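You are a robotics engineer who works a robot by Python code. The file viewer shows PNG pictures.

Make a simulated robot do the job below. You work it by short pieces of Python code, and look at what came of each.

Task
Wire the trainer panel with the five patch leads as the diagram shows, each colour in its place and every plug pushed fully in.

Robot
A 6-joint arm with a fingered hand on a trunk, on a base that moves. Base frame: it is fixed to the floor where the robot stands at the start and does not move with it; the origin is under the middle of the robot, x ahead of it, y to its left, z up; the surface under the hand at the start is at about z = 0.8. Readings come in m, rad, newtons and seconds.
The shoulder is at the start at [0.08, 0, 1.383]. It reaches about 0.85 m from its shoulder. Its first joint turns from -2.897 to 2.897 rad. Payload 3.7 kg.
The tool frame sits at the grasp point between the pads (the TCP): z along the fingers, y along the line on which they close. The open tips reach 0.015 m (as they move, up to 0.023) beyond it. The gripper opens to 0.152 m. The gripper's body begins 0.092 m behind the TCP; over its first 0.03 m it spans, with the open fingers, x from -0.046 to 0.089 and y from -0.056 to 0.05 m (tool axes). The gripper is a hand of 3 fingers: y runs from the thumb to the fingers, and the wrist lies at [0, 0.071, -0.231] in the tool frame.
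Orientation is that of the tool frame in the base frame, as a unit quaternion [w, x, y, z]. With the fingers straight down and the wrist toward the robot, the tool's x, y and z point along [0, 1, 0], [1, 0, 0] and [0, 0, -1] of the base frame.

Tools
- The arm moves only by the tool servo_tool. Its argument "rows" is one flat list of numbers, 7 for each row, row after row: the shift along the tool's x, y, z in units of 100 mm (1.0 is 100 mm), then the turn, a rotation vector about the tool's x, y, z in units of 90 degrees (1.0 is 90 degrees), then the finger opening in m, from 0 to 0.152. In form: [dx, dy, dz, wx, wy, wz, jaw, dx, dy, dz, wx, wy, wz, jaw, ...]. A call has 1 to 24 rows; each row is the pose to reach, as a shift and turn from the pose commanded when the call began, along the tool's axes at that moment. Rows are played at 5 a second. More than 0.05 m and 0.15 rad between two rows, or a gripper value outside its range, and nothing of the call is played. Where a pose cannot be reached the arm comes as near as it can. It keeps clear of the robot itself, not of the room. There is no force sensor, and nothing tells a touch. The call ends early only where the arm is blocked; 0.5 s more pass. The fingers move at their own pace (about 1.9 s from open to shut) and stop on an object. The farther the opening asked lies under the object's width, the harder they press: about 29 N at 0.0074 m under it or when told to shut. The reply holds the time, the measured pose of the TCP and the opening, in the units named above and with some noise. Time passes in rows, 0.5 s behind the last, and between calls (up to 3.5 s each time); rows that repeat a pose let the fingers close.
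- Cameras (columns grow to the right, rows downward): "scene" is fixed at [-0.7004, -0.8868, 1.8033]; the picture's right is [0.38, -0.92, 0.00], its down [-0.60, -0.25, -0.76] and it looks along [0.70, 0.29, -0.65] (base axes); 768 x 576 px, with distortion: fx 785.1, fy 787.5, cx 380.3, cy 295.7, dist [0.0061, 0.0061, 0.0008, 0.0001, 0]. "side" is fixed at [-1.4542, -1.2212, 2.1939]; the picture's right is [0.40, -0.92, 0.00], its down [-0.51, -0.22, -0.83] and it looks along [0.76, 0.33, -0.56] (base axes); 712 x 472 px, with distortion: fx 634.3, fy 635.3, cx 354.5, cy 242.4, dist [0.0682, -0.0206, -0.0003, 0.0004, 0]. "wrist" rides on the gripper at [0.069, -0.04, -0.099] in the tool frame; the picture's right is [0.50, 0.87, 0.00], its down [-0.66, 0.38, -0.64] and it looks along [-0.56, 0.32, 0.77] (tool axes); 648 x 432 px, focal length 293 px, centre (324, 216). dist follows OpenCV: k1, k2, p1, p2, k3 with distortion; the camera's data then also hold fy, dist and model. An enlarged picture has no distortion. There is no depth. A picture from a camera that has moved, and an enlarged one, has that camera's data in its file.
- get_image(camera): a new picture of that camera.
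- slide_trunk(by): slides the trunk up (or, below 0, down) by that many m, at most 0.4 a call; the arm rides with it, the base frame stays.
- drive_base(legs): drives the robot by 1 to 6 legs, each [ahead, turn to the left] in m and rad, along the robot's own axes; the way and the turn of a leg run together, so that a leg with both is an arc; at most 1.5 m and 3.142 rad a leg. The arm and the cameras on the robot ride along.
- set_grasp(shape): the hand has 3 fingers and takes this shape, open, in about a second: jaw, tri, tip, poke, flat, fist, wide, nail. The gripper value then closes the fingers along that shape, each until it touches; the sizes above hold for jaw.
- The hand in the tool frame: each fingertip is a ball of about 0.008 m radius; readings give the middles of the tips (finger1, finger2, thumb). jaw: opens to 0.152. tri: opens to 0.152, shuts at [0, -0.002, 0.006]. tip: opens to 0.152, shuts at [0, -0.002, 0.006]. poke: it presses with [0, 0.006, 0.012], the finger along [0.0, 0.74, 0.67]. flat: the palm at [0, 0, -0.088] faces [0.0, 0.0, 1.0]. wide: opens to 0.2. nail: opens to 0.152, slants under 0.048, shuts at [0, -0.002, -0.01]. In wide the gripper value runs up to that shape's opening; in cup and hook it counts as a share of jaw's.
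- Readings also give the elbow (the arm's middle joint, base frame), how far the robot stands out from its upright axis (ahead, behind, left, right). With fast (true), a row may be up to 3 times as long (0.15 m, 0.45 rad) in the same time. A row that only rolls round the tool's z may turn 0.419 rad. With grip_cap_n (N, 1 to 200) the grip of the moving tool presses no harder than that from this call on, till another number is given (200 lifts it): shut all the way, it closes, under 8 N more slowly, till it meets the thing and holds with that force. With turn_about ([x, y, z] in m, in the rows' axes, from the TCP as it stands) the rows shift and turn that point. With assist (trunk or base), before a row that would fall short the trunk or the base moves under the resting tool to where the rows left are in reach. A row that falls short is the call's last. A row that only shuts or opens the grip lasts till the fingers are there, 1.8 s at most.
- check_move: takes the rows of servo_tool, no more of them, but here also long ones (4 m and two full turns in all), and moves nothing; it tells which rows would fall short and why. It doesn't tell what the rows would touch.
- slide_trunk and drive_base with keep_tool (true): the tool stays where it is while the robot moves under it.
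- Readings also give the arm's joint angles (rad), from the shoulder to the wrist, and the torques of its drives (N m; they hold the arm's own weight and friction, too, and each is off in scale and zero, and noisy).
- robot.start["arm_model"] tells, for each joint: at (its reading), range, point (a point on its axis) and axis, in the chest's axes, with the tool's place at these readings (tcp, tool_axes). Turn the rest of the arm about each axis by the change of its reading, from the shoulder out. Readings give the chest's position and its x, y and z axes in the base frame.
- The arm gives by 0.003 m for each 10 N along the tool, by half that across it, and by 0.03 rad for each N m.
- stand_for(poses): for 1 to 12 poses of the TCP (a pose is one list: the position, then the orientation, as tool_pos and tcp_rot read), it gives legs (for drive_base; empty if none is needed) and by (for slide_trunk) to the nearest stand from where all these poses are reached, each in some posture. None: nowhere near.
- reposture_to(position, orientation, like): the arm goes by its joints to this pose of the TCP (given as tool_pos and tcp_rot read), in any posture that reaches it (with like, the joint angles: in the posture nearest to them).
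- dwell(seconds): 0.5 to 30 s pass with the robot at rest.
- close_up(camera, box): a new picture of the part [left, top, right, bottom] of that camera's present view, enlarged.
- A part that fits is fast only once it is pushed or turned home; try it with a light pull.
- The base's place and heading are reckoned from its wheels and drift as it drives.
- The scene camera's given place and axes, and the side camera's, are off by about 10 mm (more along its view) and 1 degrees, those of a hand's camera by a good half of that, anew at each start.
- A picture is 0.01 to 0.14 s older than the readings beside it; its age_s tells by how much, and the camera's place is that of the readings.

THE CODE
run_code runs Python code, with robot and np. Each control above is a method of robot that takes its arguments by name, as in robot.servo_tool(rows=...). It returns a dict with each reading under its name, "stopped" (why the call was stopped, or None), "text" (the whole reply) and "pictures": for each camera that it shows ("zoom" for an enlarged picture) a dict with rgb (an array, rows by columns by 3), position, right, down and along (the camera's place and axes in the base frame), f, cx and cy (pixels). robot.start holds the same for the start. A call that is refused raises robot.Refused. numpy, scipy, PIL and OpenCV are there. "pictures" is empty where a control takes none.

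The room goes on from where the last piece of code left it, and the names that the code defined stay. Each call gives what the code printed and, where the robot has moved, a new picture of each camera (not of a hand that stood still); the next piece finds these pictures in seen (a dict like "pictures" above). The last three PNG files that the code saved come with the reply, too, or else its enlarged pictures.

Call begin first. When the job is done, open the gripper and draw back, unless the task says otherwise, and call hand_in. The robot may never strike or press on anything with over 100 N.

Request:
begin()

```text
The code runs in /workdir/runs/start0.
time_s: 0.0
tool_pos: [0.467, -0.3759, 1.019]
tcp_rot: [-0.001, 0.708, 0.706, 0.0]
width: 0.1519
shape: jaw
fingertips: [[0.0725, 0.042, 0.0064], [-0.0729, 0.042, 0.0061], [0.0002, -0.0836, 0.0061]]
joint angles: [0.688, 1.248, 0.0, 0.232, -0.468, -2.011, -0.773]
joint torques: [-0.35, 16.3, 0.35, 2.85, -0.38, -0.43, -0.05]
elbow: [0.3381, -0.2132, 1.3055]
trunk travel left (down, up): [-0.743, 0.097]
robot x, y, heading: [-0.0009, 0.0027, 0.001]
stands out: [0.6, 0.268, 0.304, 0.461]
chest position: [0.0001, 0.0001, 1.3828]
chest axes: [[1.0, 0.0, 0.0], [0.0, 1.0, 0.0001], [0.0, -0.0001, 1.0]]
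at 0 s; pictures: scene, wrist, side
```

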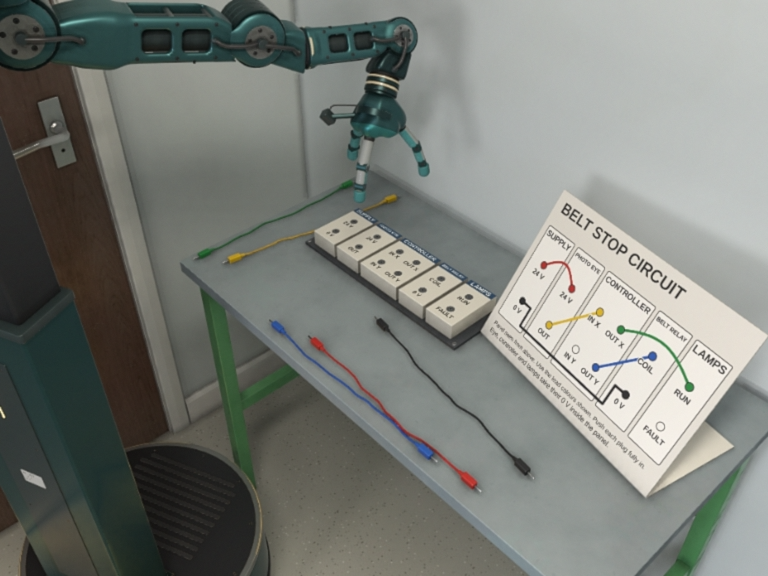

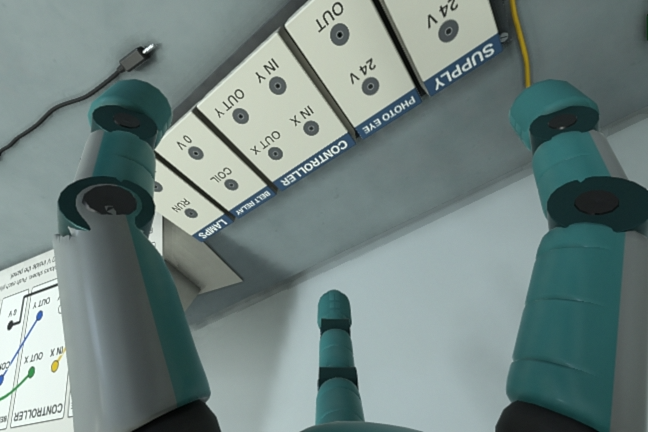

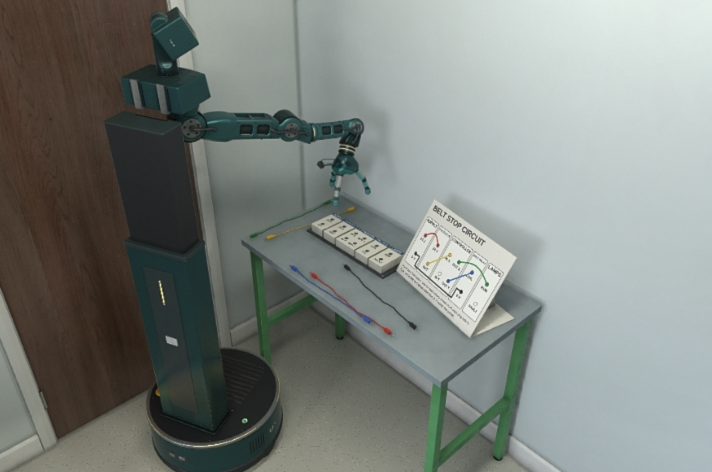

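```python
import json
from PIL import Image
print({k:v for k,v in robot.start.items() if k not in('pictures','text')})
for c,p in robot.start['pictures'].items():
    print(c,{k:v for k,v in p.items() if k!='rgb'})
r=robot.close_up(camera='scene',box=[470,180,768,500]); Image.fromarray(r['pictures']['zoom']['rgb']).save('a.png')
print({k:v for k,v in r['pictures']['zoom'].items() if k!='rgb'}, r['pictures']['zoom']['rgb'].shape)
r=robot.close_up(camera='scene',box=[295,190,510,360]); Image.fromarray(r['pictures']['zoom']['rgb']).save('b.png')
r=robot.close_up(camera='scene',box=[250,300,550,520]); Image.fromarray(r['pictures']['zoom']['rgb']).save('c.png')
```

```text
{'stopped': None, 'time_s': 0.0, 'tool_pos': [0.467, -0.3759, 1.019], 'tcp_rot': [-0.001, 0.708, 0.706, 0.0], 'width': 0.1519, 'shape': 'jaw', 'fingertips': [[0.0725, 0.042, 0.0064], [-0.0729, 0.042, 0.0061], [0.0002, -0.0836, 0.0061]], 'joint angles': [0.688, 1.248, 0.0, 0.232, -0.468, -2.011, -0.773], 'joint torques': [-0.35, 16.3, 0.35, 2.85, -0.38, -0.43, -0.05], 'elbow': [0.3381, -0.2132, 1.3055], 'trunk travel left (down, up)': [-0.743, 0.097], 'robot x, y, heading': [-0.0009, 0.0027, 0.001], 'stands out': [0.6, 0.268, 0.304, 0.461], 'chest position': [0.0001, 0.0001, 1.3828], 'chest axes': [[1.0, 0.0, 0.0], [0.0, 1.0, 0.0001], [0.0, -0.0001, 1.0]], 'arm_model': {'at': [0.68783, 1.24774, 0.0, 0.23248, -0.46775, -2.0101, -0.77336], 'range': [[-2.86234, 2.86234], [-1.15192, 2.16421], [0.0, 0.0], [0.03491, 2.56563], [-2.86234, 2.86234], [-2.00713, 0.95993], [-3.00197, 3.00197]], 'point': [[0.0799, 0.0002, 0.0983], [0.08, 0.0002, 0.0001], [0.155, -0.0614, -0.0324], [0.3386, -0.2123, -0.075], [0.4006, -0.2633, -0.1175], [0.5375, -0.3758, -0.1336], [0.4925, -0.3758, -0.1872]], 'axis': [[0.0, -0.0001, -1.0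], [-0.6348, -0.7726, 0.0001], [0.0, 0.0, 0.0], [-0.6348, -0.7726, 0.0001], [0.7695, -0.6323, -0.0903], [-0.5352, -0.7155, 0.4491], [-0.6427, -0.0002, -0.7661]], 'slides': [False, False, False, False, False, False, False], 'tcp': [0.4669, -0.3759, -0.3641], 'tool_axes': [[0.0, 1.0, -0.0002], [1.0, 0.0, 0.0001], [0.0001, -0.0002, -1.0]]}}
scene {'position': array([-0.7004, -0.8868,  1.8033]), 'right': array([ 0.382 , -0.9241,  0.    ]), 'down': array([-0.5988, -0.2476, -0.7616]), 'along': array([ 0.7039,  0.291 , -0.648 ]), 'f': 785.1, 'cx': 380.3, 'cy': 295.7, 'fy': 787.5, 'dist': array([0.0061, 0.0061, 0.0008, 0.0001, 0.    ]), 'model': 'radial', 'age_s': 0.099}
wrist {'position': array([ 0.4268, -0.3073,  1.1191]), 'right': array([ 8.655e-01,  5.009e-01, -4.000e-04]), 'down': array([ 0.3839, -0.6628,  0.6429]), 'along': array([ 0.3218, -0.5566, -0.7659]), 'f': 292.9, 'cx': 324.0, 'cy': 216.0, 'age_s': 0.019}
side {'position': array([-1.4542, -1.2212,  2.1939]), 'right': array([ 0.4   , -0.9165,  0.    ]), 'down': array([-0.5133, -0.224 , -0.8285]), 'along': array([ 0.7593,  0.3314, -0.56  ]), 'f': 634.3, 'cx': 354.5, 'cy': 242.4, 'fy': 635.3, 'dist': array([ 0.0682, -0.0206, -0.0003,  0.0004,  0.    ]), 'model': 'radial', 'age_s': 0.046}
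{'position': array([-0.7004, -0.8868,  1.8033]), 'right': array([ 0.382 , -0.9241,  0.    ]), 'down': array([-0.5988, -0.2476, -0.7616]), 'along': array([ 0.7039,  0.291 , -0.648 ]), 'f': 1418.8, 'cx': 51.8, 'cy': 208.3, 'age_s': 0.099} (576, 768, 3)
at 0 s; pictures: a.png, b.png, c.png
```

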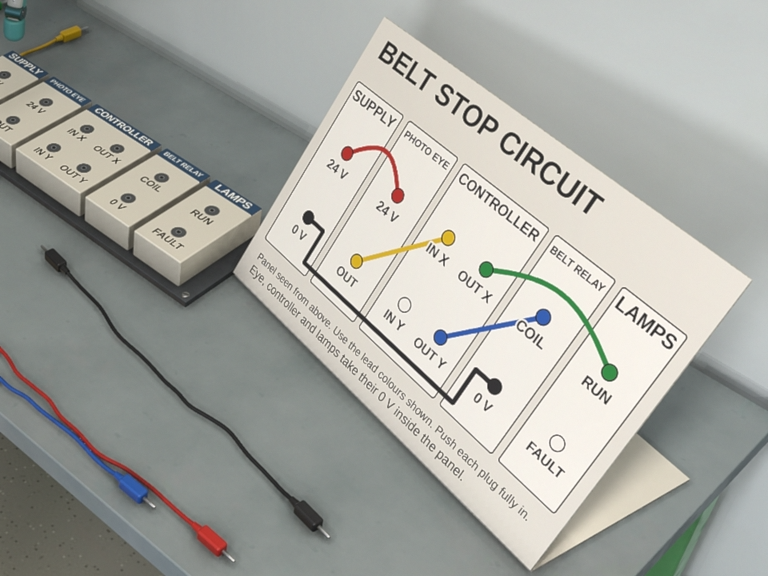

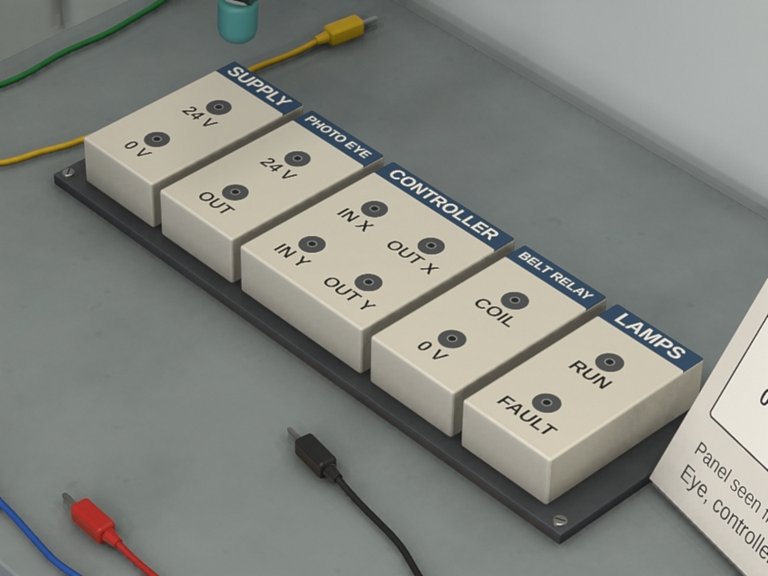

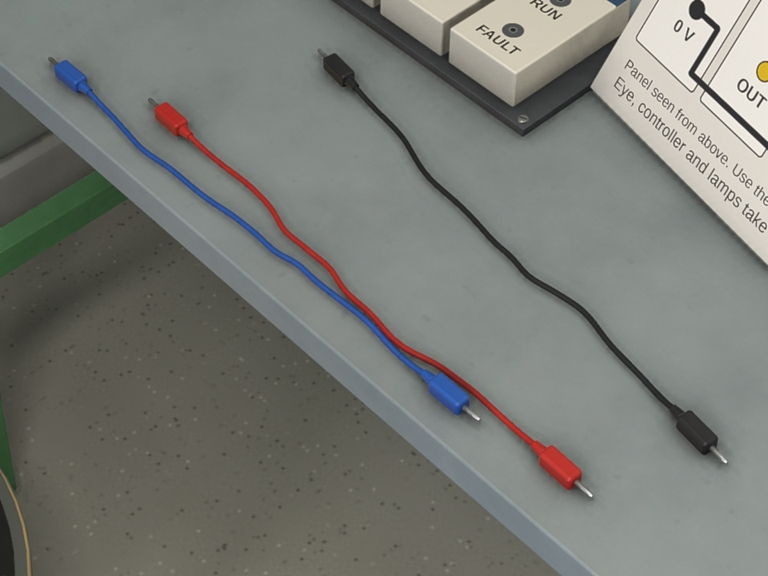

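```python
def zoom(cam,box,name):
    r=robot.close_up(camera=cam,box=box); p=r['pictures']['zoom']; Image.fromarray(p['rgb']).save(name); return p
za=zoom('scene',[410,430,540,510],'a.png')
zb=zoom('scene',[180,160,420,290],'b.png')
zc=zoom('wrist',[100,20,200,90],'c.png')
```

```text
at 0 s; pictures: a.png, b.png, c.png
```

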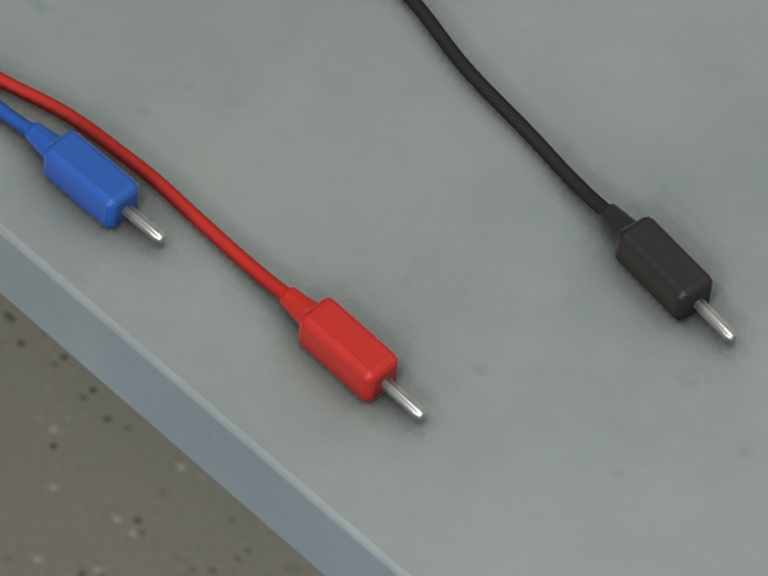

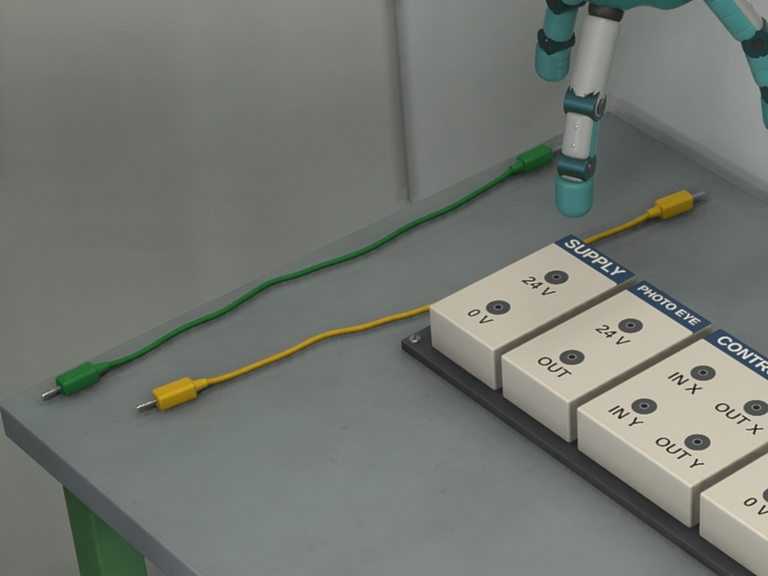

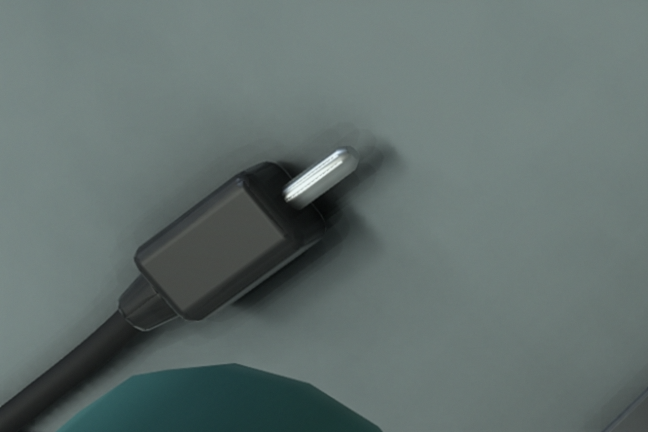

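```python
zd=zoom('scene',[290,20,470,220],'a.png')
ze=zoom('scene',[490,250,700,440],'b.png')
zf=zoom('side',[230,100,560,400],'c.png')
import time
print(robot.start['text'])
```

```text
time_s: 0.0
tool_pos: [0.467, -0.3759, 1.019]
tcp_rot: [-0.001, 0.708, 0.706, 0.0]
width: 0.1519
shape: jaw
fingertips: [[0.0725, 0.042, 0.0064], [-0.0729, 0.042, 0.0061], [0.0002, -0.0836, 0.0061]]
joint angles: [0.688, 1.248, 0.0, 0.232, -0.468, -2.011, -0.773]
joint torques: [-0.35, 16.3, 0.35, 2.85, -0.38, -0.43, -0.05]
elbow: [0.3381, -0.2132, 1.3055]
trunk travel left (down, up): [-0.743, 0.097]
robot x, y, heading: [-0.0009, 0.0027, 0.001]
stands out: [0.6, 0.268, 0.304, 0.461]
chest position: [0.0001, 0.0001, 1.3828]
chest axes: [[1.0, 0.0, 0.0], [0.0, 1.0, 0.0001], [0.0, -0.0001, 1.0]]
at 0 s; pictures: a.png, b.png, c.png
```

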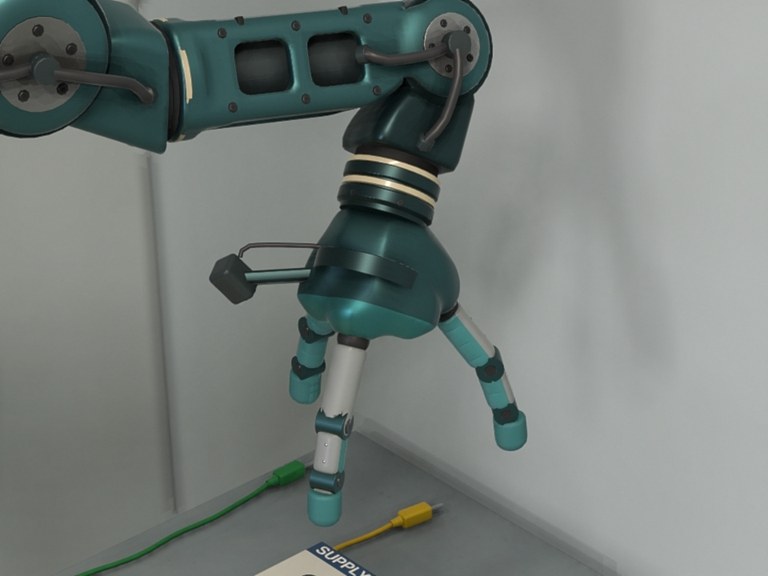

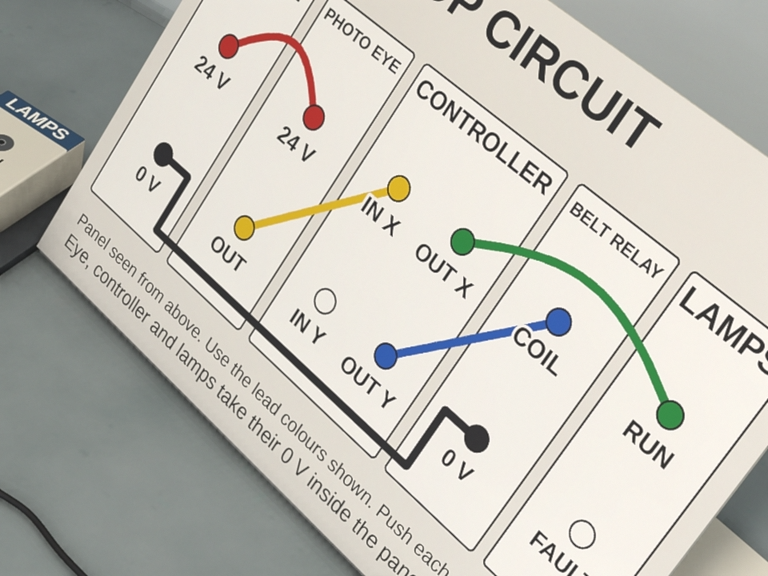

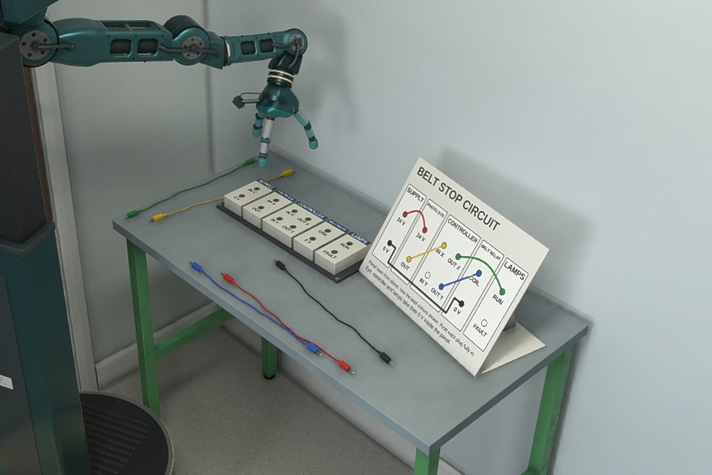

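```python
lib = r'''
import numpy as np, cv2, json, pickle
from PIL import Image
from scipy.spatial.transform import Rotation as Rot
from scipy.optimize import least_squares
np.set_printoptions(precision=4,suppress=True,linewidth=160)
def q2R(q): return Rot.from_quat([q[1],q[2],q[3],q[0]]).as_matrix()
def R2q(R):
    q=Rot.from_matrix(R).as_quat(); return [float(q[3]),float(q[0]),float(q[1]),float(q[2])]
def rv(v): return Rot.from_rotvec(np.array(v,float)).as_matrix()
def unit(v): v=np.array(v,float); return v/np.linalg.norm(v)
def camR(p):
    R=np.array([p['right'],p['down'],p['along']],float).T
    u,s,vt=np.linalg.svd(R); return u@vt
def pix2n(p,uv):
    uv=np.array(uv,float)
    if 'dist' in p and p['dist'] is not None:
        K=np.array([[p['f'],0,p['cx']],[0,p.get('fy',p['f']),p['cy']],[0,0,1]])
        return cv2.undistortPoints(uv.reshape(-1,1,2),K,np.array(p['dist'])).reshape(2)
    return np.array([(uv[0]-p['cx'])/p['f'],(uv[1]-p['cy'])/p['f']])
def ray(p,uv):
    n=pix2n(p,uv); return np.array(p['position'],float),unit(camR(p)@np.array([n[0],n[1],1]))
def onz(p,uv,z):
    o,d=ray(p,uv); return o+d*(z-o[2])/d[2]
def proj(p,X):
    X=np.atleast_2d(X); c=(X-np.array(p['position']))@camR(p)
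    if 'dist' in p and p['dist'] is not None:
        K=np.array([[p['f'],0,p['cx']],[0,p.get('fy',p['f']),p['cy']],[0,0,1]])
        return cv2.projectPoints(c,np.zeros(3),np.zeros(3),K,np.array(p['dist']))[0].reshape(-1,2)
    return np.c_[p['cx']+p['f']*c[:,0]/c[:,2],p['cy']+p['f']*c[:,1]/c[:,2]]
def tri(rays):
    A=np.zeros((3,3));b=np.zeros(3)
    for o,d in rays:
        M=np.eye(3)-np.outer(d,d);A+=M;b+=M@o
    X=np.linalg.solve(A,b)
    return X,[float(np.linalg.norm((np.eye(3)-np.outer(d,d))@(X-o))) for o,d in rays]
def zoom(cam,box,name=None):
    r=robot.close_up(camera=cam,box=[float(b) for b in box]); p=r['pictures']['zoom']; p['r']={k:v for k,v in r.items() if k not in('pictures','text')}
    if name: Image.fromarray(p['rgb']).save(name)
    return p
'''
open('lib.py','w').write(lib); exec(lib)
S0=robot.start['pictures']['scene']; W0=robot.start['pictures']['wrist']; D0=robot.start['pictures']['side']
for n,s,w in [('sup24',(353,222),(449,31)),('eye24',(376,237),(371,86)),('eyeout',(358,247),(340,34)),('inx',(399,252),(311,128)),('iny',(381,262),(278,85)),('outx',(416,263),(275,154)),('outy',(398,274),(240,116)),('coil',(440,278),(231,185)),('r0',(422,290),(196,153)),('run',(468,297),(191,213))]:
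    print(n,*tri([ray(S0,s),ray(W0,w)]))
for n,s in [('tabFL',(181,264)),('tabBL',(372,178)),('tabF',(540,575)),('green1',(204,254)),('green2',(346,185)),('yel1',(234,259)),('yel2',(390,199)),('blue1',(278,326)),('blue2',(425,452)),('red1',(316,343)),('red2',(469,482)),('blk1',(382,324)),('blk2',(522,466)),('cardL',(482,331)),('cardR',(647,497)),('cardB',(733,446))]:
    print(n,onz(S0,s,0.8 if n[0] in 'tc' else 0.807))
print(tri([ray(S0,(382,324)),ray(W0,(134,59))]))
print(tri([ray(S0,(565,191)),ray(D0,(434,199))]))
print([ (k,v) for k,v in za['r'].items()] if 'r' in za else None)
```

```text
sup24 [ 0.5404 -0.2989  0.8389] [0.01145857154955324, 0.011458571549553211]
eye24 [ 0.5119 -0.3652  0.8353] [0.010622602817772846, 0.010622602817772825]
eyeout [ 0.4638 -0.3448  0.8391] [0.010790737937763467, 0.010790737937763408]
inx [ 0.4833 -0.4289  0.8338] [0.010036976185194188, 0.01003697618519412]
iny [ 0.4365 -0.4074  0.8369] [0.010676018435731476, 0.010676018435731344]
outx [ 0.4631 -0.4743  0.8334] [0.009364878613209195, 0.009364878613209188]
outy [ 0.4157 -0.453   0.8351] [0.010014309268492795, 0.010014309268492779]
coil [ 0.4343 -0.5357  0.8354] [0.0087639690640523, 0.008763969064052333]
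r0 [ 0.3879 -0.5147  0.8353] [0.008926881571716226, 0.008926881571716217]
run [ 0.4035 -0.6035  0.8336] [0.007945969612438744, 0.007945969612438762]
tabFL [ 0.3252 -0.0165  0.8   ]
tabBL [ 0.7823 -0.2524  0.8   ]
tabF [-0.0776 -0.8696  0.8   ]
green1 [ 0.3651 -0.048   0.807 ]
green2 [ 0.7204 -0.2123  0.807 ]
yel1 [ 0.3742 -0.1146  0.807 ]
yel2 [ 0.705  -0.3298  0.807 ]
blue1 [ 0.2279 -0.2957  0.807 ]
blue2 [ 0.0563 -0.6508  0.807 ]
red1 [ 0.2139 -0.3816  0.807 ]
red2 [ 0.0282 -0.7326  0.807 ]
blk1 [ 0.3074 -0.4736  0.807 ]
blk2 [ 0.0886 -0.7999  0.807 ]
cardL [ 0.3682 -0.6512  0.8   ]
cardR [ 0.1105 -0.9887  0.8   ]
cardB [ 0.2628 -1.1024  0.8   ]
(array([ 0.3044, -0.4653,  0.8036]), [0.00918016976398976, 0.009180169763989532])
(array([ 0.1826, -0.7759,  1.2341]), [0.014140754733941847, 0.014140754733941727])
None
at 0 s; pictures: none, as the robot has not moved
```

```python
LAST=None
def hold(w,n=1,**kw):
    global LAST
    LAST=robot.servo_tool(rows=[0,0,0,0,0,0,w]*n,**kw); return LAST
tipdata={}
for sh in ['jaw','tip','tri','nail']:
    r=robot.set_grasp(shape=sh)
    print(sh, r['width'], r['fingertips'])
    for w in [0.08,0.05,0.035,0.025,0.018,0.012,0.006,0.0]:
        r=hold(w,2); print('  ',w,r['width'],r['fingertips'],r['time_s'])
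        tipdata[sh,w]=r['fingertips']
        if w==0.018 and sh in('jaw','nail'):
            zoom('scene',[320,90,440,200],f'{sh}.png')
print(r['text']); print(r['pictures'].keys())
```

```text
jaw 0.1519 [[0.0725, 0.042, 0.0064], [-0.0729, 0.042, 0.0061], [0.0002, -0.0836, 0.0061]]
   0.08 0.0799 [[0.0407, 0.0236, 0.0068], [-0.0409, 0.0242, 0.0055], [-0.0003, -0.048, 0.0059]] 3.0
   0.05 0.0494 [[0.0289, 0.0161, 0.0061], [-0.0285, 0.0166, 0.0051], [-0.0003, -0.0327, 0.0056]] 4.5
   0.035 0.0357 [[0.0222, 0.0124, 0.0064], [-0.0224, 0.0116, 0.0062], [0.0004, -0.026, 0.0062]] 5.8
   0.025 0.0242 [[0.0178, 0.0098, 0.0059], [-0.0167, 0.0107, 0.0056], [0.0006, -0.0198, 0.006]] 6.8
   0.018 0.0187 [[0.0133, 0.0082, 0.0049], [-0.0128, 0.0077, 0.0058], [-0.0003, -0.0161, 0.0063]] 7.8
   0.012 0.0115 [[0.0074, 0.005, 0.0042], [-0.0074, 0.0051, 0.0043], [0.0006, -0.0102, 0.004]] 8.8
   0.006 0.006 [[0.0087, 0.0054, 0.006], [-0.0095, 0.0051, 0.0059], [-0.0002, -0.0111, 0.0064]] 9.7
   0.0 0.0 [[0.0055, 0.0033, 0.0066], [-0.005, 0.0026, 0.0063], [0.0007, -0.0059, 0.0066]] 10.8
tip 0.1444 [[0.0691, 0.0398, 0.0081], [-0.069, 0.04, 0.0085], [-0.0001, -0.0801, 0.008]]
   0.08 0.0788 [[0.0404, 0.0239, 0.0063], [-0.0409, 0.0247, 0.0057], [-0.0001, -0.0479, 0.0059]] 13.7
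   0.05 0.0484 [[0.0281, 0.0168, 0.0059], [-0.0281, 0.0163, 0.006], [-0.0005, -0.0322, 0.0055]] 14.9
   0.035 0.0326 [[0.0188, 0.0109, 0.0048], [-0.0192, 0.0112, 0.0053], [0.0002, -0.0235, 0.0042]] 16.0
   0.025 0.0247 [[0.0174, 0.0094, 0.0054], [-0.0165, 0.0103, 0.005], [-0.0002, -0.0203, 0.0062]] 16.9
   0.018 0.0168 [[0.0111, 0.0065, 0.0034], [-0.0113, 0.0063, 0.0039], [0.0002, -0.0134, 0.0048]] 18.0
   0.012 0.0119 [[0.011, 0.0076, 0.0066], [-0.0104, 0.007, 0.0059], [-0.0008, -0.0138, 0.0053]] 18.7
   0.006 0.0061 [[0.0078, 0.0046, 0.005], [-0.0079, 0.0055, 0.0055], [-0.0006, -0.0099, 0.0046]] 19.8
   0.0 0.0 [[0.0056, 0.0025, 0.006], [-0.0042, 0.0032, 0.006], [0.0006, -0.0059, 0.005]] 20.8
tri 0.1425 [[0.0667, 0.0395, 0.0093], [-0.0667, 0.0386, 0.0091], [-0.0001, -0.0801, 0.0087]]
   0.08 0.0793 [[0.0413, 0.0245, 0.0052], [-0.0418, 0.0234, 0.0069], [0.0007, -0.0476, 0.0058]] 24.1
   0.05 0.0482 [[0.0279, 0.0159, 0.0065], [-0.0276, 0.0162, 0.0064], [0.0004, -0.0337, 0.006]] 25.4
   0.035 0.0345 [[0.022, 0.0126, 0.0056], [-0.0224, 0.013, 0.0055], [0.0005, -0.0261, 0.005]] 26.7
   0.025 0.0251 [[0.016, 0.0091, 0.0068], [-0.0166, 0.0095, 0.0061], [0.0002, -0.021, 0.0053]] 27.9
   0.018 0.0176 [[0.0142, 0.0077, 0.0067], [-0.014, 0.0087, 0.0055], [0.0001, -0.0176, 0.0066]] 28.9
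   0.012 0.0101 [[0.0123, 0.0068, 0.0064], [-0.0115, 0.0066, 0.0057], [-0.0001, -0.0135, 0.0066]] 30.1
   0.006 0.0078 [[0.0095, 0.0055, 0.0048], [-0.0088, 0.0047, 0.0055], [-0.0004, -0.0103, 0.0059]] 31.4
   0.0 0.0002 [[0.0051, 0.0032, 0.0047], [-0.0056, 0.0029, 0.005], [0.0003, -0.0065, 0.0063]] 32.5
nail 0.1471 [[0.0684, 0.0387, 0.0089], [-0.068, 0.0385, 0.0087], [-0.0001, -0.0814, 0.0087]]
   0.08 0.0795 [[0.0411, 0.0233, 0.0063], [-0.0406, 0.0243, 0.0053], [0.0, -0.0491, 0.0068]] 35.4
   0.05 0.0492 [[0.0293, 0.0173, -0.0092], [-0.0293, 0.0166, -0.0089], [-0.0004, -0.0331, -0.0074]] 37.0
   0.035 0.033 [[0.021, 0.0122, -0.0096], [-0.0204, 0.012, -0.0108], [0.0006, -0.0259, -0.0097]] 38.2
   0.025 0.0242 [[0.0173, 0.01, -0.0118], [-0.0165, 0.0098, -0.0112], [-0.0003, -0.0218, -0.0097]] 39.4
   0.018 0.0162 [[0.012, 0.0059, -0.0116], [-0.0118, 0.0067, -0.0109], [0.0003, -0.0167, -0.0111]] 40.4
   0.012 0.0127 [[0.0121, 0.0076, -0.0102], [-0.0124, 0.0068, -0.0095], [0.0001, -0.0143, -0.0101]] 41.1
   0.006 0.0058 [[0.0081, 0.0048, -0.0106], [-0.0097, 0.0068, -0.0097], [0.0002, -0.0109, -0.0095]] 42.1
   0.0 0.0 [[0.006, 0.0036, -0.0108], [-0.0062, 0.0034, -0.0102], [0.0006, -0.0051, -0.0112]] 43.2
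time_s: 43.2
tool_pos: [0.467, -0.3759, 1.019]
tcp_rot: [-0.001, 0.708, 0.706, 0.0]
width: 0.0
shape: nail
fingertips: [[0.006, 0.0036, -0.0108], [-0.0062, 0.0034, -0.0102], [0.0006, -0.0051, -0.0112]]
joint angles: [0.688, 1.248, 0.0, 0.232, -0.468, -2.011, -0.773]
joint torques: [-0.45, 16.34, 0.0, 2.65, -0.38, -0.37, -0.04]
elbow: [0.3381, -0.2132, 1.3055]
joints allow a turn about the tool's z of: [0.0, 0.0]
trunk travel left (down, up): [-0.743, 0.097]
robot x, y, heading: [-0.0009, 0.0027, 0.001]
stands out: [0.6, 0.268, 0.304, 0.437]
chest position: [0.0002, 0.0001, 1.3828]
chest axes: [[1.0, 0.0, 0.0], [0.0, 1.0, 0.0001], [0.0, -0.0001, 1.0]]
dict_keys([])
at 43 s; pictures: scene, wrist, side, jaw.png, nail.png
```

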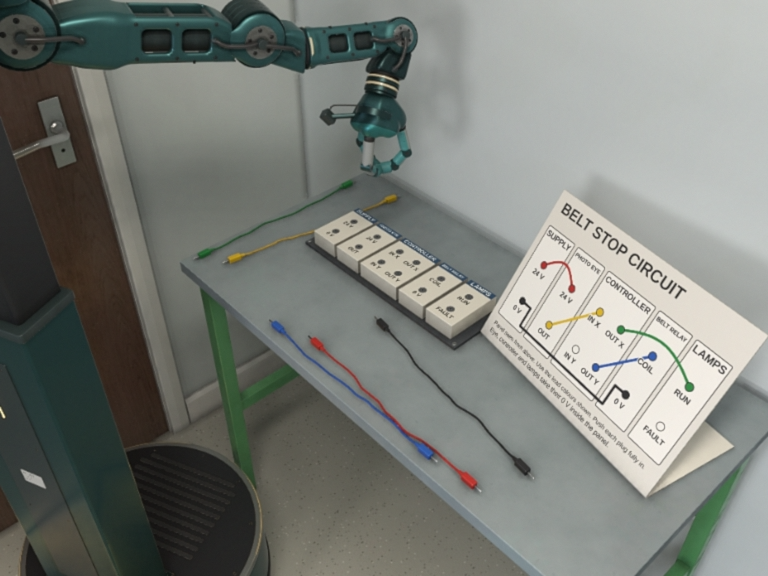

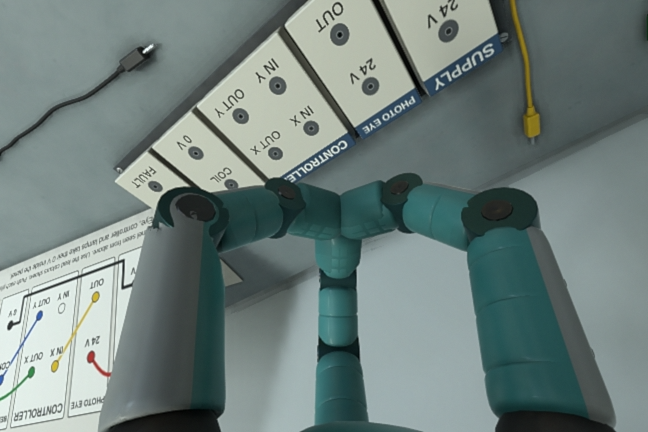

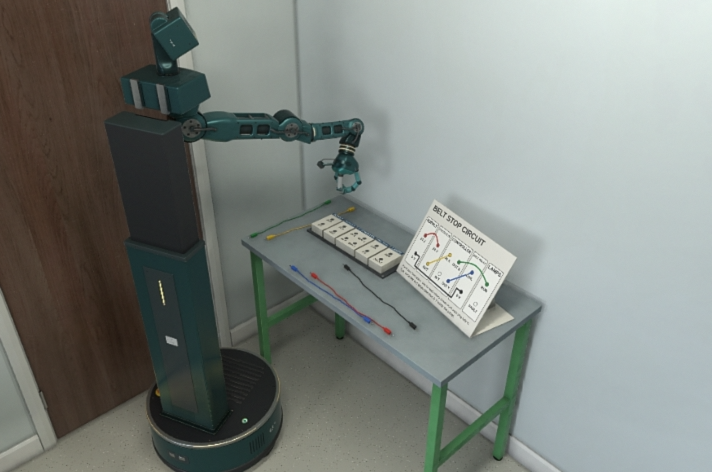

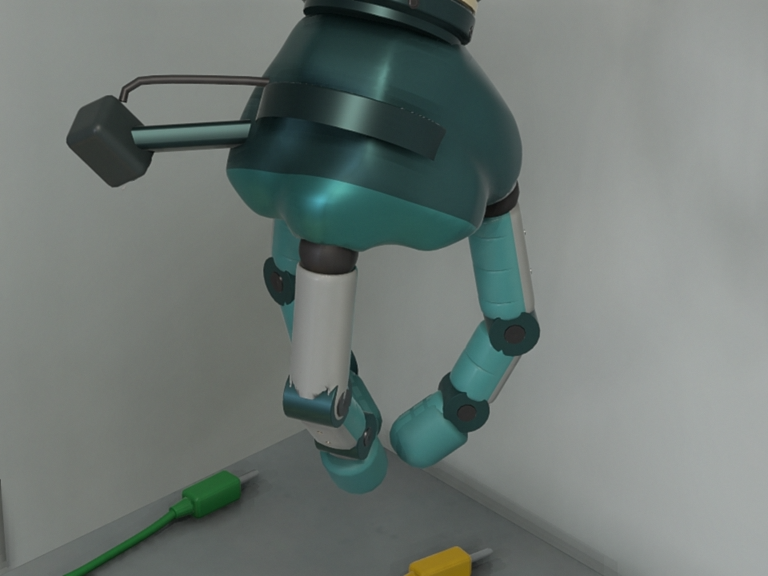

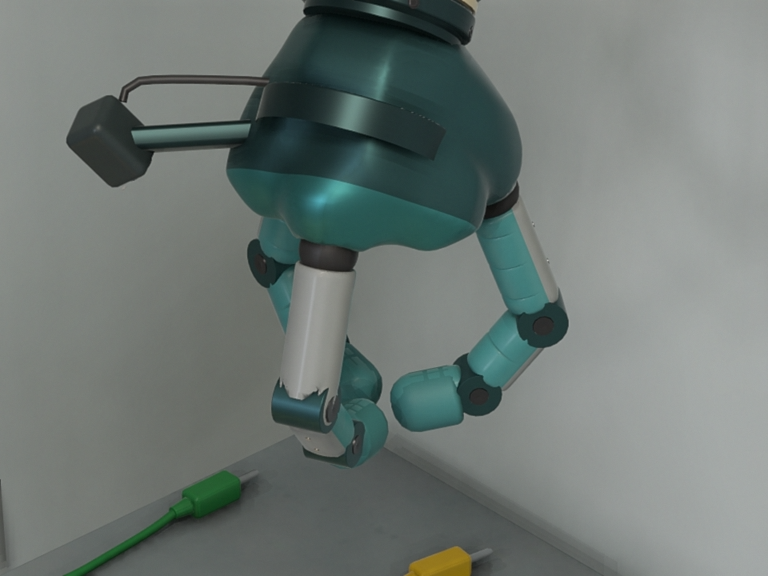

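```python
lib2=r'''
AM=robot.start['arm_model']
AT=np.array(AM['at']); RNG=np.array(AM['range']); PT=np.array(AM['point']); AX=np.array([unit(a) if np.linalg.norm(a)>0 else [0,0,1] for a in AM['axis']])
TCP0=np.array(AM['tcp']); TR0=np.array(AM['tool_axes']).T
def rodr(a,t):
    K=np.array([[0,-a[2],a[1]],[a[2],0,-a[0]],[-a[1],a[0],0]]); return np.eye(3)+np.sin(t)*K+(1-np.cos(t))*K@K
def fk(q,full=False):
    R=np.eye(3);t=np.zeros(3);pts=[];axs=[]
    for i in range(7):
        pts.append(R@PT[i]+t);axs.append(R@AX[i])
        if i==2: continue
        Ri=rodr(AX[i],q[i]-AT[i]); t=t+R@(PT[i]-Ri@PT[i]); R=R@Ri
    if full: return R@TCP0+t,R@TR0,np.array(pts),np.array(axs)
    return R@TCP0+t,R@TR0
WT=TR0.T@(PT[5]-TCP0)
def wrap(a): return (a+np.pi)%(2*np.pi)-np.pi
_h=unit([PT[5][0]-0.08,PT[5][1],0]); _e=np.array([(PT[3]-PT[1])@_h,(PT[3]-PT[1])[2]]); _w=np.array([(PT[5]-PT[3])@_h,(PT[5]-PT[3])[2]])
L1=np.linalg.norm(_e);L2=np.linalg.norm(_w);A1=np.arctan2(_e[1],_e[0]);A2=np.arctan2(_w[1],_w[0])
def ik(p,R):
    """chest frame; all branches, with margin to limits"""
    w=p+R@WT-PT[1]; d=np.hypot(w[0],w[1]); D=np.hypot(d,w[2])
    if D>L1+L2-1e-4 or D<0.2: return []
    q1=AT[0]-(np.arctan2(w[1],w[0])-np.arctan2(_h[1],_h[0])); q1=wrap(q1)
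    a=np.arccos((L1*L1+D*D-L2*L2)/(2*L1*D)); b=np.arccos((L2*L2+D*D-L1*L1)/(2*L2*D)); ph=np.arctan2(w[2],d)
    q2=AT[1]+(ph-a-A1); q4=AT[3]+((a+b)-(A2-A1))
    R3=rodr(AX[0],q1-AT[0])@rodr(AX[1],q2-AT[1])@rodr(AX[3],q4-AT[3])
    # zero-wrist reference
    Z5=rodr(AX[4],-AT[4]);Z6=rodr(AX[5],-AT[5]);Z7=rodr(AX[6],-AT[6])
    a5=AX[4]; a6=Z5@AX[5]; Rz=Z5@Z6@Z7@TR0
    B=np.array([np.cross(a6,a5),a6,a5]).T
    M=B.T@(R3.T@R@Rz.T)@B
    out=[]
    for sg in(1,-1):
        q6=sg*np.arccos(np.clip(M[2,2],-1,1)); q5=np.arctan2(sg*M[1,2],sg*M[0,2]); q7=np.arctan2(sg*M[2,1],-sg*M[2,0])
        q=np.array([q1,q2,0,q4,q5,q6,q7]); idx=[0,1,3,4,5,6]
        m=min(np.min((q-RNG[:,0])[idx]),np.min((RNG[:,1]-q)[idx]))
        out.append((q,m,L1+L2-D))
    return out
'''
open('lib2.py','w').write(lib2); exec(lib2)
rng=np.random.default_rng(0)
for i in range(3):
    q=np.array([0.3,0.6,0,1.0,rng.uniform(-2,2),rng.uniform(-2,.9),rng.uniform(-2,2)])
    print(q,[ (s[0],round(s[1],2)) for s in ik(*fk(q))])
print(L1,L2,WT)
# plug size from the wrist zoom
for zt in (0.814,0.816):
    P=[onz(zc,u,zt) for u in [(137,258),(243,172),(298,237),(188,320)]]
    print(zt,[np.linalg.norm(P[i]-P[(i+1)%4]) for i in range(4)])
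a=onz(zc,(290,198),0.807);b=onz(zc,(356,152),0.807);print('pin',np.linalg.norm(a-b))
# from scene zoom (red)
for n,(u,v) in dict(body=((312,322),(384,382)),pin=((386,384),(425,418)),relief=((286,294),(312,318))).items():
    print(n,np.linalg.norm(onz(za,u,0.807)-onz(za,v,0.807)))
print(za['f'],np.linalg.norm(onz(za,(350,350),0.807)-za['position']))
```

```text
[ 0.3     0.6     0.      1.      0.5478 -1.2176 -1.8361] [(array([ 0.3002,  0.5998,  0.    ,  1.0004, -2.5939,  1.2178,  1.3055]), np.float64(-0.26)), (array([ 0.3002,  0.5998,  0.    ,  1.0004,  0.5477, -1.2178, -1.8361]), np.float64(0.79))]
[ 0.3     0.6     0.      1.     -1.9339  0.3585  1.651 ] [(array([ 0.3004,  0.5999,  0.    ,  1.0004, -1.9345,  0.3591,  1.6516]), np.float64(0.6)), (array([ 0.3004,  0.5999,  0.    ,  1.0004,  1.2071, -0.3591, -1.49  ]), np.float64(0.97))]
[0.3    0.6    0.     1.     0.4265 0.1155 0.1745] [(array([0.3003, 0.5999, 0.    , 1.0001, 0.4247, 0.1154, 0.1767]), np.float64(0.84)), (array([ 0.3003,  0.5999,  0.    ,  1.0001, -2.7169, -0.1154, -2.9648]), np.float64(0.04))]
0.3430309258972175 0.26405948474913005 [ 0.0001  0.0706 -0.2305]
0.814 [np.float64(0.023954270045517284), np.float64(0.009922879443871765), np.float64(0.024643314204102134), np.float64(0.009639086755920085)]
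0.816 [np.float64(0.023797244348725915), np.float64(0.009857832708743129), np.float64(0.024481771665891064), np.float64(0.00957590034650729)]
pin 0.01386967984317485
body 0.025428585300659515
pin 0.013827798593417564
relief 0.009876753895402173
4640.5 1.2455525326505936
at 43 s; pictures: none, as the robot has not moved
```

```python
lib3=r'''
ST={'p':None,'R':None,'w':0.1,'r':None}
def rd(r):
    ST['r']={k:v for k,v in r.items() if k not in('pictures',)}
    return r
def meas(r=None):
    r=r or ST['r']; return np.array(r['tool_pos']),q2R(r['tcp_rot'])
def resync(r=None):
    ST['p'],ST['R']=meas(r)
def chest(r=None):
    r=r or ST['r']; return np.array(r['chest position']),np.array(r['chest axes']).T
def ikb(p,R,ch=None):
    c,C=ch or chest(); return ik(C.T@(p-c),C.T@R)
def interp(p0,R0,p1,R1,step=0.03,astep=0.1,about=None):
    v=Rot.from_matrix(R0.T@R1).as_rotvec()
    ab=np.zeros(3) if about is None else np.array(about)
    a0=p0+R0@ab;a1=p1+R1@ab
    n=int(max(1,np.ceil((np.linalg.norm(a1-a0)+np.linalg.norm(ab)*np.linalg.norm(v))/step),np.ceil(np.linalg.norm(v)/astep)))
    out=[]
    for i in range(1,n+1):
        R=R0@rv(v*i/n); out.append((a0+(a1-a0)*i/n-R@ab,R))
    return out
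def pathcheck(poses,q0=None,ch=None):
    q=np.array(ST['r']['joint angles']) if q0 is None else q0
    mm=9;ms=9;jump=0
    for p,R in poses:
        s=ikb(p,R,ch)
        if not s: return dict(ok=False,why='reach',q=q)
        k=min(s,key=lambda a:np.abs(a[0]-q).sum()); jump=max(jump,np.abs(k[0]-q).max()); q=k[0]; mm=min(mm,k[1]); ms=min(ms,k[2])
    return dict(ok=bool(mm>0 and jump<0.8),margin=round(float(mm),3),slack=round(float(ms),3),jump=round(float(jump),2),q=q)
def play(poses,w=None,**kw):
    ws=[ST['w'] if w is None else w]*len(poses) if not isinstance(w,(list,np.ndarray)) else list(w)
    i=0
    while i<len(poses):
        ch=poses[i:i+24]; rows=[]
        for (p,R),ww in zip(ch,ws[i:i+24]):
            rows+=list(ST['R'].T@(p-ST['p'])/0.1)+list(Rot.from_matrix(ST['R'].T@R).as_rotvec()/(np.pi/2))+[ww]
        r=rd(robot.servo_tool(rows=[float(x) for x in rows],**kw))
        ST['p'],ST['R']=ch[-1]; ST['w']=ws[i:i+24][-1]
        pm,Rm=meas(); e=np.linalg.norm(pm-ST['p']); ea=np.linalg.norm(Rot.from_matrix(Rm.T@ST['R']).as_rotvec())
        if r['stopped'] or e>0.015 or ea>0.08:
            print('STOP',r['stopped'],e,ea); print(r['text']); resync(); raise RuntimeError('move fell short')
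        i+=24
    return r
def goto(p,R=None,w=None,step=0.03,astep=0.1,about=None,force=False,**kw):
    R=ST['R'] if R is None else R; p=np.array(p,float)
    poses=interp(ST['p'],ST['R'],p,R,step,astep,about)
    c=pathcheck(poses)
    if not c['ok'] and not force: raise RuntimeError('path %s'%c)
    return play(poses,w,**kw)
def grip(w,n=2,**kw): return play([(ST['p'],ST['R'])]*n,w,**kw)
def snap(cam,name=None):
    r=robot.get_image(camera=cam); p=r['pictures'][cam]; p['r']={k:v for k,v in r.items() if k not in('pictures','text')}
    if name: Image.fromarray(p['rgb']).save(name)
    return p
def Rz(a): return rv([0,0,a])
RDOWN=np.array([[0,1,0],[1,0,0],[0,0,-1.]])
def state():
    r=ST['r']; print('t',r['time_s'],'pos',r['tool_pos'],'w',r['width'],'q',r['joint angles'],'chest',r['chest position'],'base',r['robot x, y, heading'])
'''
open('lib3.py','w').write(lib3); exec(lib3)
rd(robot.set_grasp(shape='jaw')); resync(); ST['w']=0.15
R1=Rz(np.radians(-25))@RDOWN
print(pathcheck(interp(ST['p'],ST['R'],np.array([0.36,-0.30,0.98]),R1)))
goto([0.36,-0.30,0.98],R1,force=True); state()
p=snap('wrist'); print(p['r'].keys()); print(p['position'],p['r'].get('tool_pos'))
print(fk(ST['r']['joint angles'])[0]+chest()[0], meas()[0], ST['p'])
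```

```text
{'ok': False, 'margin': -0.652, 'slack': 0.02, 'jump': 0.52, 'q': array([ 0.7652,  0.6195,  0.    ,  1.4126, -0.4639, -2.659 , -0.6728])}
STOP None 0.12889041857329817 0.4080553233938268
time_s: 44.8
tool_pos: [0.4603, -0.3727, 1.0156]
tcp_rot: [0.001, 0.717, 0.697, 0.001]
width: 0.149
shape: jaw
fingertips: [[0.0725, 0.042, 0.0062], [-0.0719, 0.0421, 0.0058], [0.0, -0.0828, 0.0056]]
joint angles: [0.691, 1.326, 0.0, 0.019, -0.431, -1.899, -0.688]
joint torques: [-0.1, 16.61, 0.25, 2.65, -0.27, -0.44, -0.02]
elbow: [0.3395, -0.2189, 1.3388]
out of reach, approached as far as the arm can: row 1 (row 1: joint 3 at its end (1 is at the shoulder); short by 0.021 m and 0.052 rad)
joints allow a turn about the tool's z of: [0.0, 0.0]
trunk travel left (down, up): [-0.743, 0.097]
robot x, y, heading: [-0.0009, 0.0027, 0.001]
stands out: [0.594, 0.268, 0.304, 0.459]
chest position: [0.0001, -0.0007, 1.3865]
chest axes: [[1.0, 0.0, 0.0002], [0.0, 1.0, 0.0001], [-0.0002, -0.0001, 1.0]]
Traceback (most recent call last):
  File "code7", line 66, in <module>
    goto([0.36,-0.30,0.98],R1,force=True); state()
    ~~~~^^^^^^^^^^^^^^^^^^^^^^^^^^^^^^^^^
RuntimeError: move fell short
at 45 s; pictures: scene, wrist, side
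```

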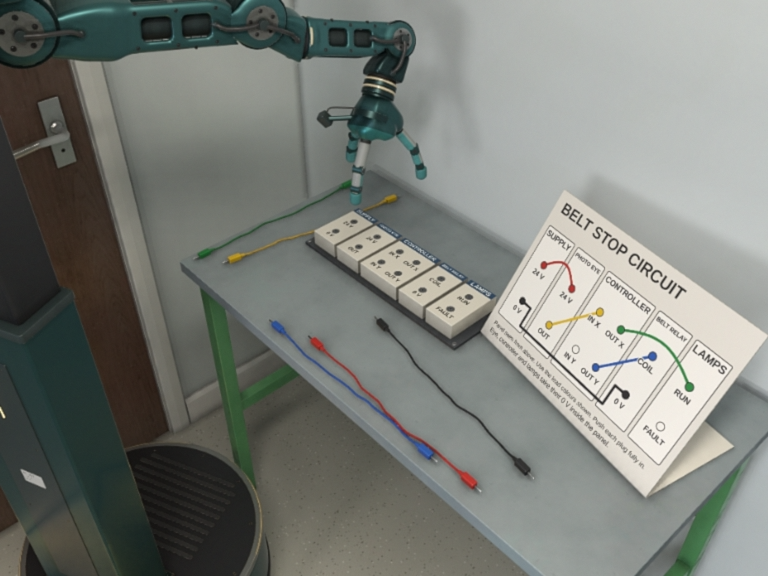

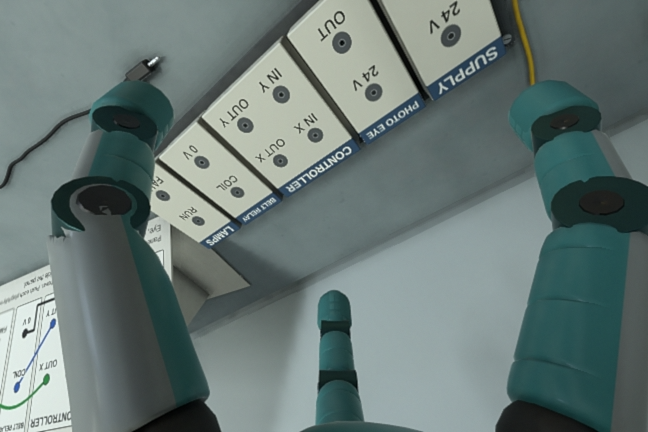

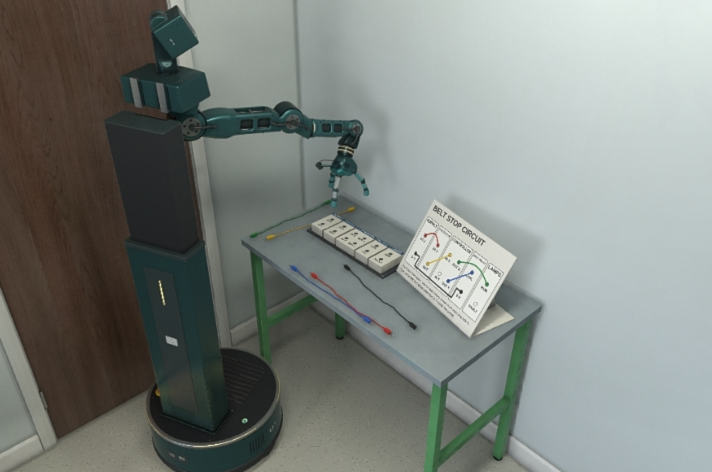

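```python
lib4=r'''
def qposes(q0,q1,step=0.035,astep=0.11,ch=None):
    c,C=ch or chest(); q0=np.array(q0,float);q1=np.array(q1,float)
    N=200; P=[fk(q0+(q1-q0)*i/N) for i in range(N+1)]
    out=[];last=P[0]
    for i in range(1,N+1):
        p,R=P[i]
        if i==N or np.linalg.norm(p-last[0])>step*0.9 or np.linalg.norm(Rot.from_matrix(last[1].T@R).as_rotvec())>astep*0.9:
            out.append((c+C@p,C@R)); last=P[i]
    return out
def curq(): return np.array(ST['r']['joint angles'])
def bestik(p,R,q0=None,ch=None):
    q0=curq() if q0 is None else q0
    s=[a for a in ikb(np.array(p,float),R,ch) if a[1]>0]
    return min(s,key=lambda a:np.abs(a[0]-q0).sum()) if s else None
def gotoj(p,R,w=None,minz=0.9,**kw):
    s=bestik(p,R)
    if s is None: raise RuntimeError('no ik')
    poses=qposes(curq(),s[0]); poses[-1]=(np.array(p,float),R)
    z=min(a[0][2] for a in poses)
    if z<minz: raise RuntimeError('low path %f'%z)
    return play(poses,w,**kw)
def Rtool(head,tilt,roll=0):
    """tool z leans by tilt toward heading head (deg); thumb on the low side for roll 0"""
    return Rz(np.radians(head))@rv([0,-np.radians(tilt),0])@RDOWN@Rz(np.radians(roll))
'''
open('lib4.py','w').write(lib4); exec(lib4)
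for p,R in [([0.44,-0.33,0.97],Rtool(-35,25)),([0.45,-0.42,0.95],Rtool(-10,30)),([0.48,-0.30,0.94],Rtool(-60,30)),([0.40,-0.45,0.94],Rtool(-45,20,60)),([0.42,-0.33,0.93],Rtool(-45,20,-70))]:
    print(bestik(p,R))
gotoj([0.44,-0.33,0.97],Rtool(-35,25),w=0.15); state()
p=snap('wrist'); print(p['r'].keys()); print(p['position'],p['r'].get('tool_pos'))
print(fk(ST['r']['joint angles'])[0]+chest()[0], meas()[0], ST['p'])
```

```text
None
(array([ 0.9135,  0.7376,  0.    ,  1.0698, -0.1257, -1.9346, -0.7762]), np.float64(0.07248276382127172), np.float64(0.051132309324073866))
None
(array([ 1.0831,  0.7463,  0.    ,  0.991 ,  0.5854, -1.914 ,  0.7943]), np.float64(0.09314299442343432), np.float64(0.04204444921713224))
(array([ 0.6107,  0.4102,  0.    ,  1.5509, -0.7014, -1.9276, -1.1946]), np.float64(0.07956096444040628), np.float64(0.12420692299688763))
Traceback (most recent call last):
  File "code8", line 31, in <module>
    gotoj([0.44,-0.33,0.97],Rtool(-35,25),w=0.15); state()
    ~~~~~^^^^^^^^^^^^^^^^^^^^^^^^^^^^^^^^^^^^^^^^
RuntimeError: no ik
at 45 s; pictures: none, as the robot has not moved
```

```python
rd(robot.slide_trunk(by=0.07)); resync(); state()
cands=[]
for p,R in [([0.44,-0.33,0.97],Rtool(-35,35)),([0.45,-0.42,0.96],Rtool(-10,35)),([0.48,-0.30,0.94],Rtool(-60,35)),([0.40,-0.45,0.95],Rtool(-45,30,60)),([0.42,-0.33,0.93],Rtool(-45,25,-70)),([0.38,-0.36,0.93],Rtool(-45,20,130)),([0.36,-0.40,0.95],Rtool(-45,45,0)),([0.42,-0.25,0.92],Rtool(-45,15,-130))]:
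    print(bestik(p,R))
gotoj([0.44,-0.33,0.97],Rtool(-35,35),w=0.15); state()
p=snap('wrist'); print(p['r'].keys()); print(p['position'],p['r'].get('tool_pos'))
print(fk(ST['r']['joint angles'])[0]+chest()[0], meas()[0], ST['p'])
```

```text
t 46.2 pos [0.4606, -0.3731, 1.0848] w 0.149 q [0.691, 1.314, 0.0, 0.052, -0.436, -1.92, -0.698] chest [-0.0001, -0.0006, 1.4564] base [-0.0009, 0.0027, 0.001]
(array([ 0.7646,  0.3667,  0.    ,  1.5233, -0.0146, -1.9764, -0.1589]), np.float64(0.03076908529206568), np.float64(0.11924391861920153))
(array([ 0.9403,  0.6742,  0.    ,  0.9447, -0.0609, -1.6818, -0.7707]), np.float64(0.32529619053109804), np.float64(0.03710804420174196))
(array([ 0.5751,  0.4118,  0.    ,  1.3358,  0.041 , -1.8254,  0.4809]), np.float64(0.1817776581461399), np.float64(0.08792662996007428))
(array([ 1.1063,  0.6005,  0.    ,  0.9994,  0.5994, -1.6714,  0.6056]), np.float64(0.3357781827422608), np.float64(0.04297680703627882))
(array([ 0.6023,  0.3206,  0.    ,  1.404 , -0.6691, -1.6794, -0.9822]), np.float64(0.32773746478346144), np.float64(0.09881541094035318))
(array([ 1.0575,  0.1758,  0.    ,  1.545 ,  0.7879, -1.1572,  1.7808]), np.float64(0.8498920270054224), np.float64(0.12315158816854688))
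(array([ 1.0114,  0.2389,  0.    ,  1.5779,  0.0197, -1.7318, -0.222 ]), np.float64(0.27531257253974717), np.float64(0.12914562800667123))
(array([ 0.4254,  0.1064,  0.    ,  1.6354, -0.7722, -1.2951, -1.7896]), np.float64(0.712045984276565), np.float64(0.13996183363439052))
t 48.5 pos [0.4411, -0.3286, 0.9706] w 0.149 q [0.763, 0.37, 0.0, 1.534, -0.012, -1.993, -0.15] chest [-0.0002, -0.0004, 1.4533] base [-0.0009, 0.0027, 0.001]
dict_keys(['stopped', 'taken'])
[ 0.4083 -0.2211  1.0302] None
[ 0.44   -0.3294  0.9709] [ 0.4411 -0.3286  0.9706] [ 0.44 -0.33  0.97]
at 48 s; pictures: scene, wrist, side
```

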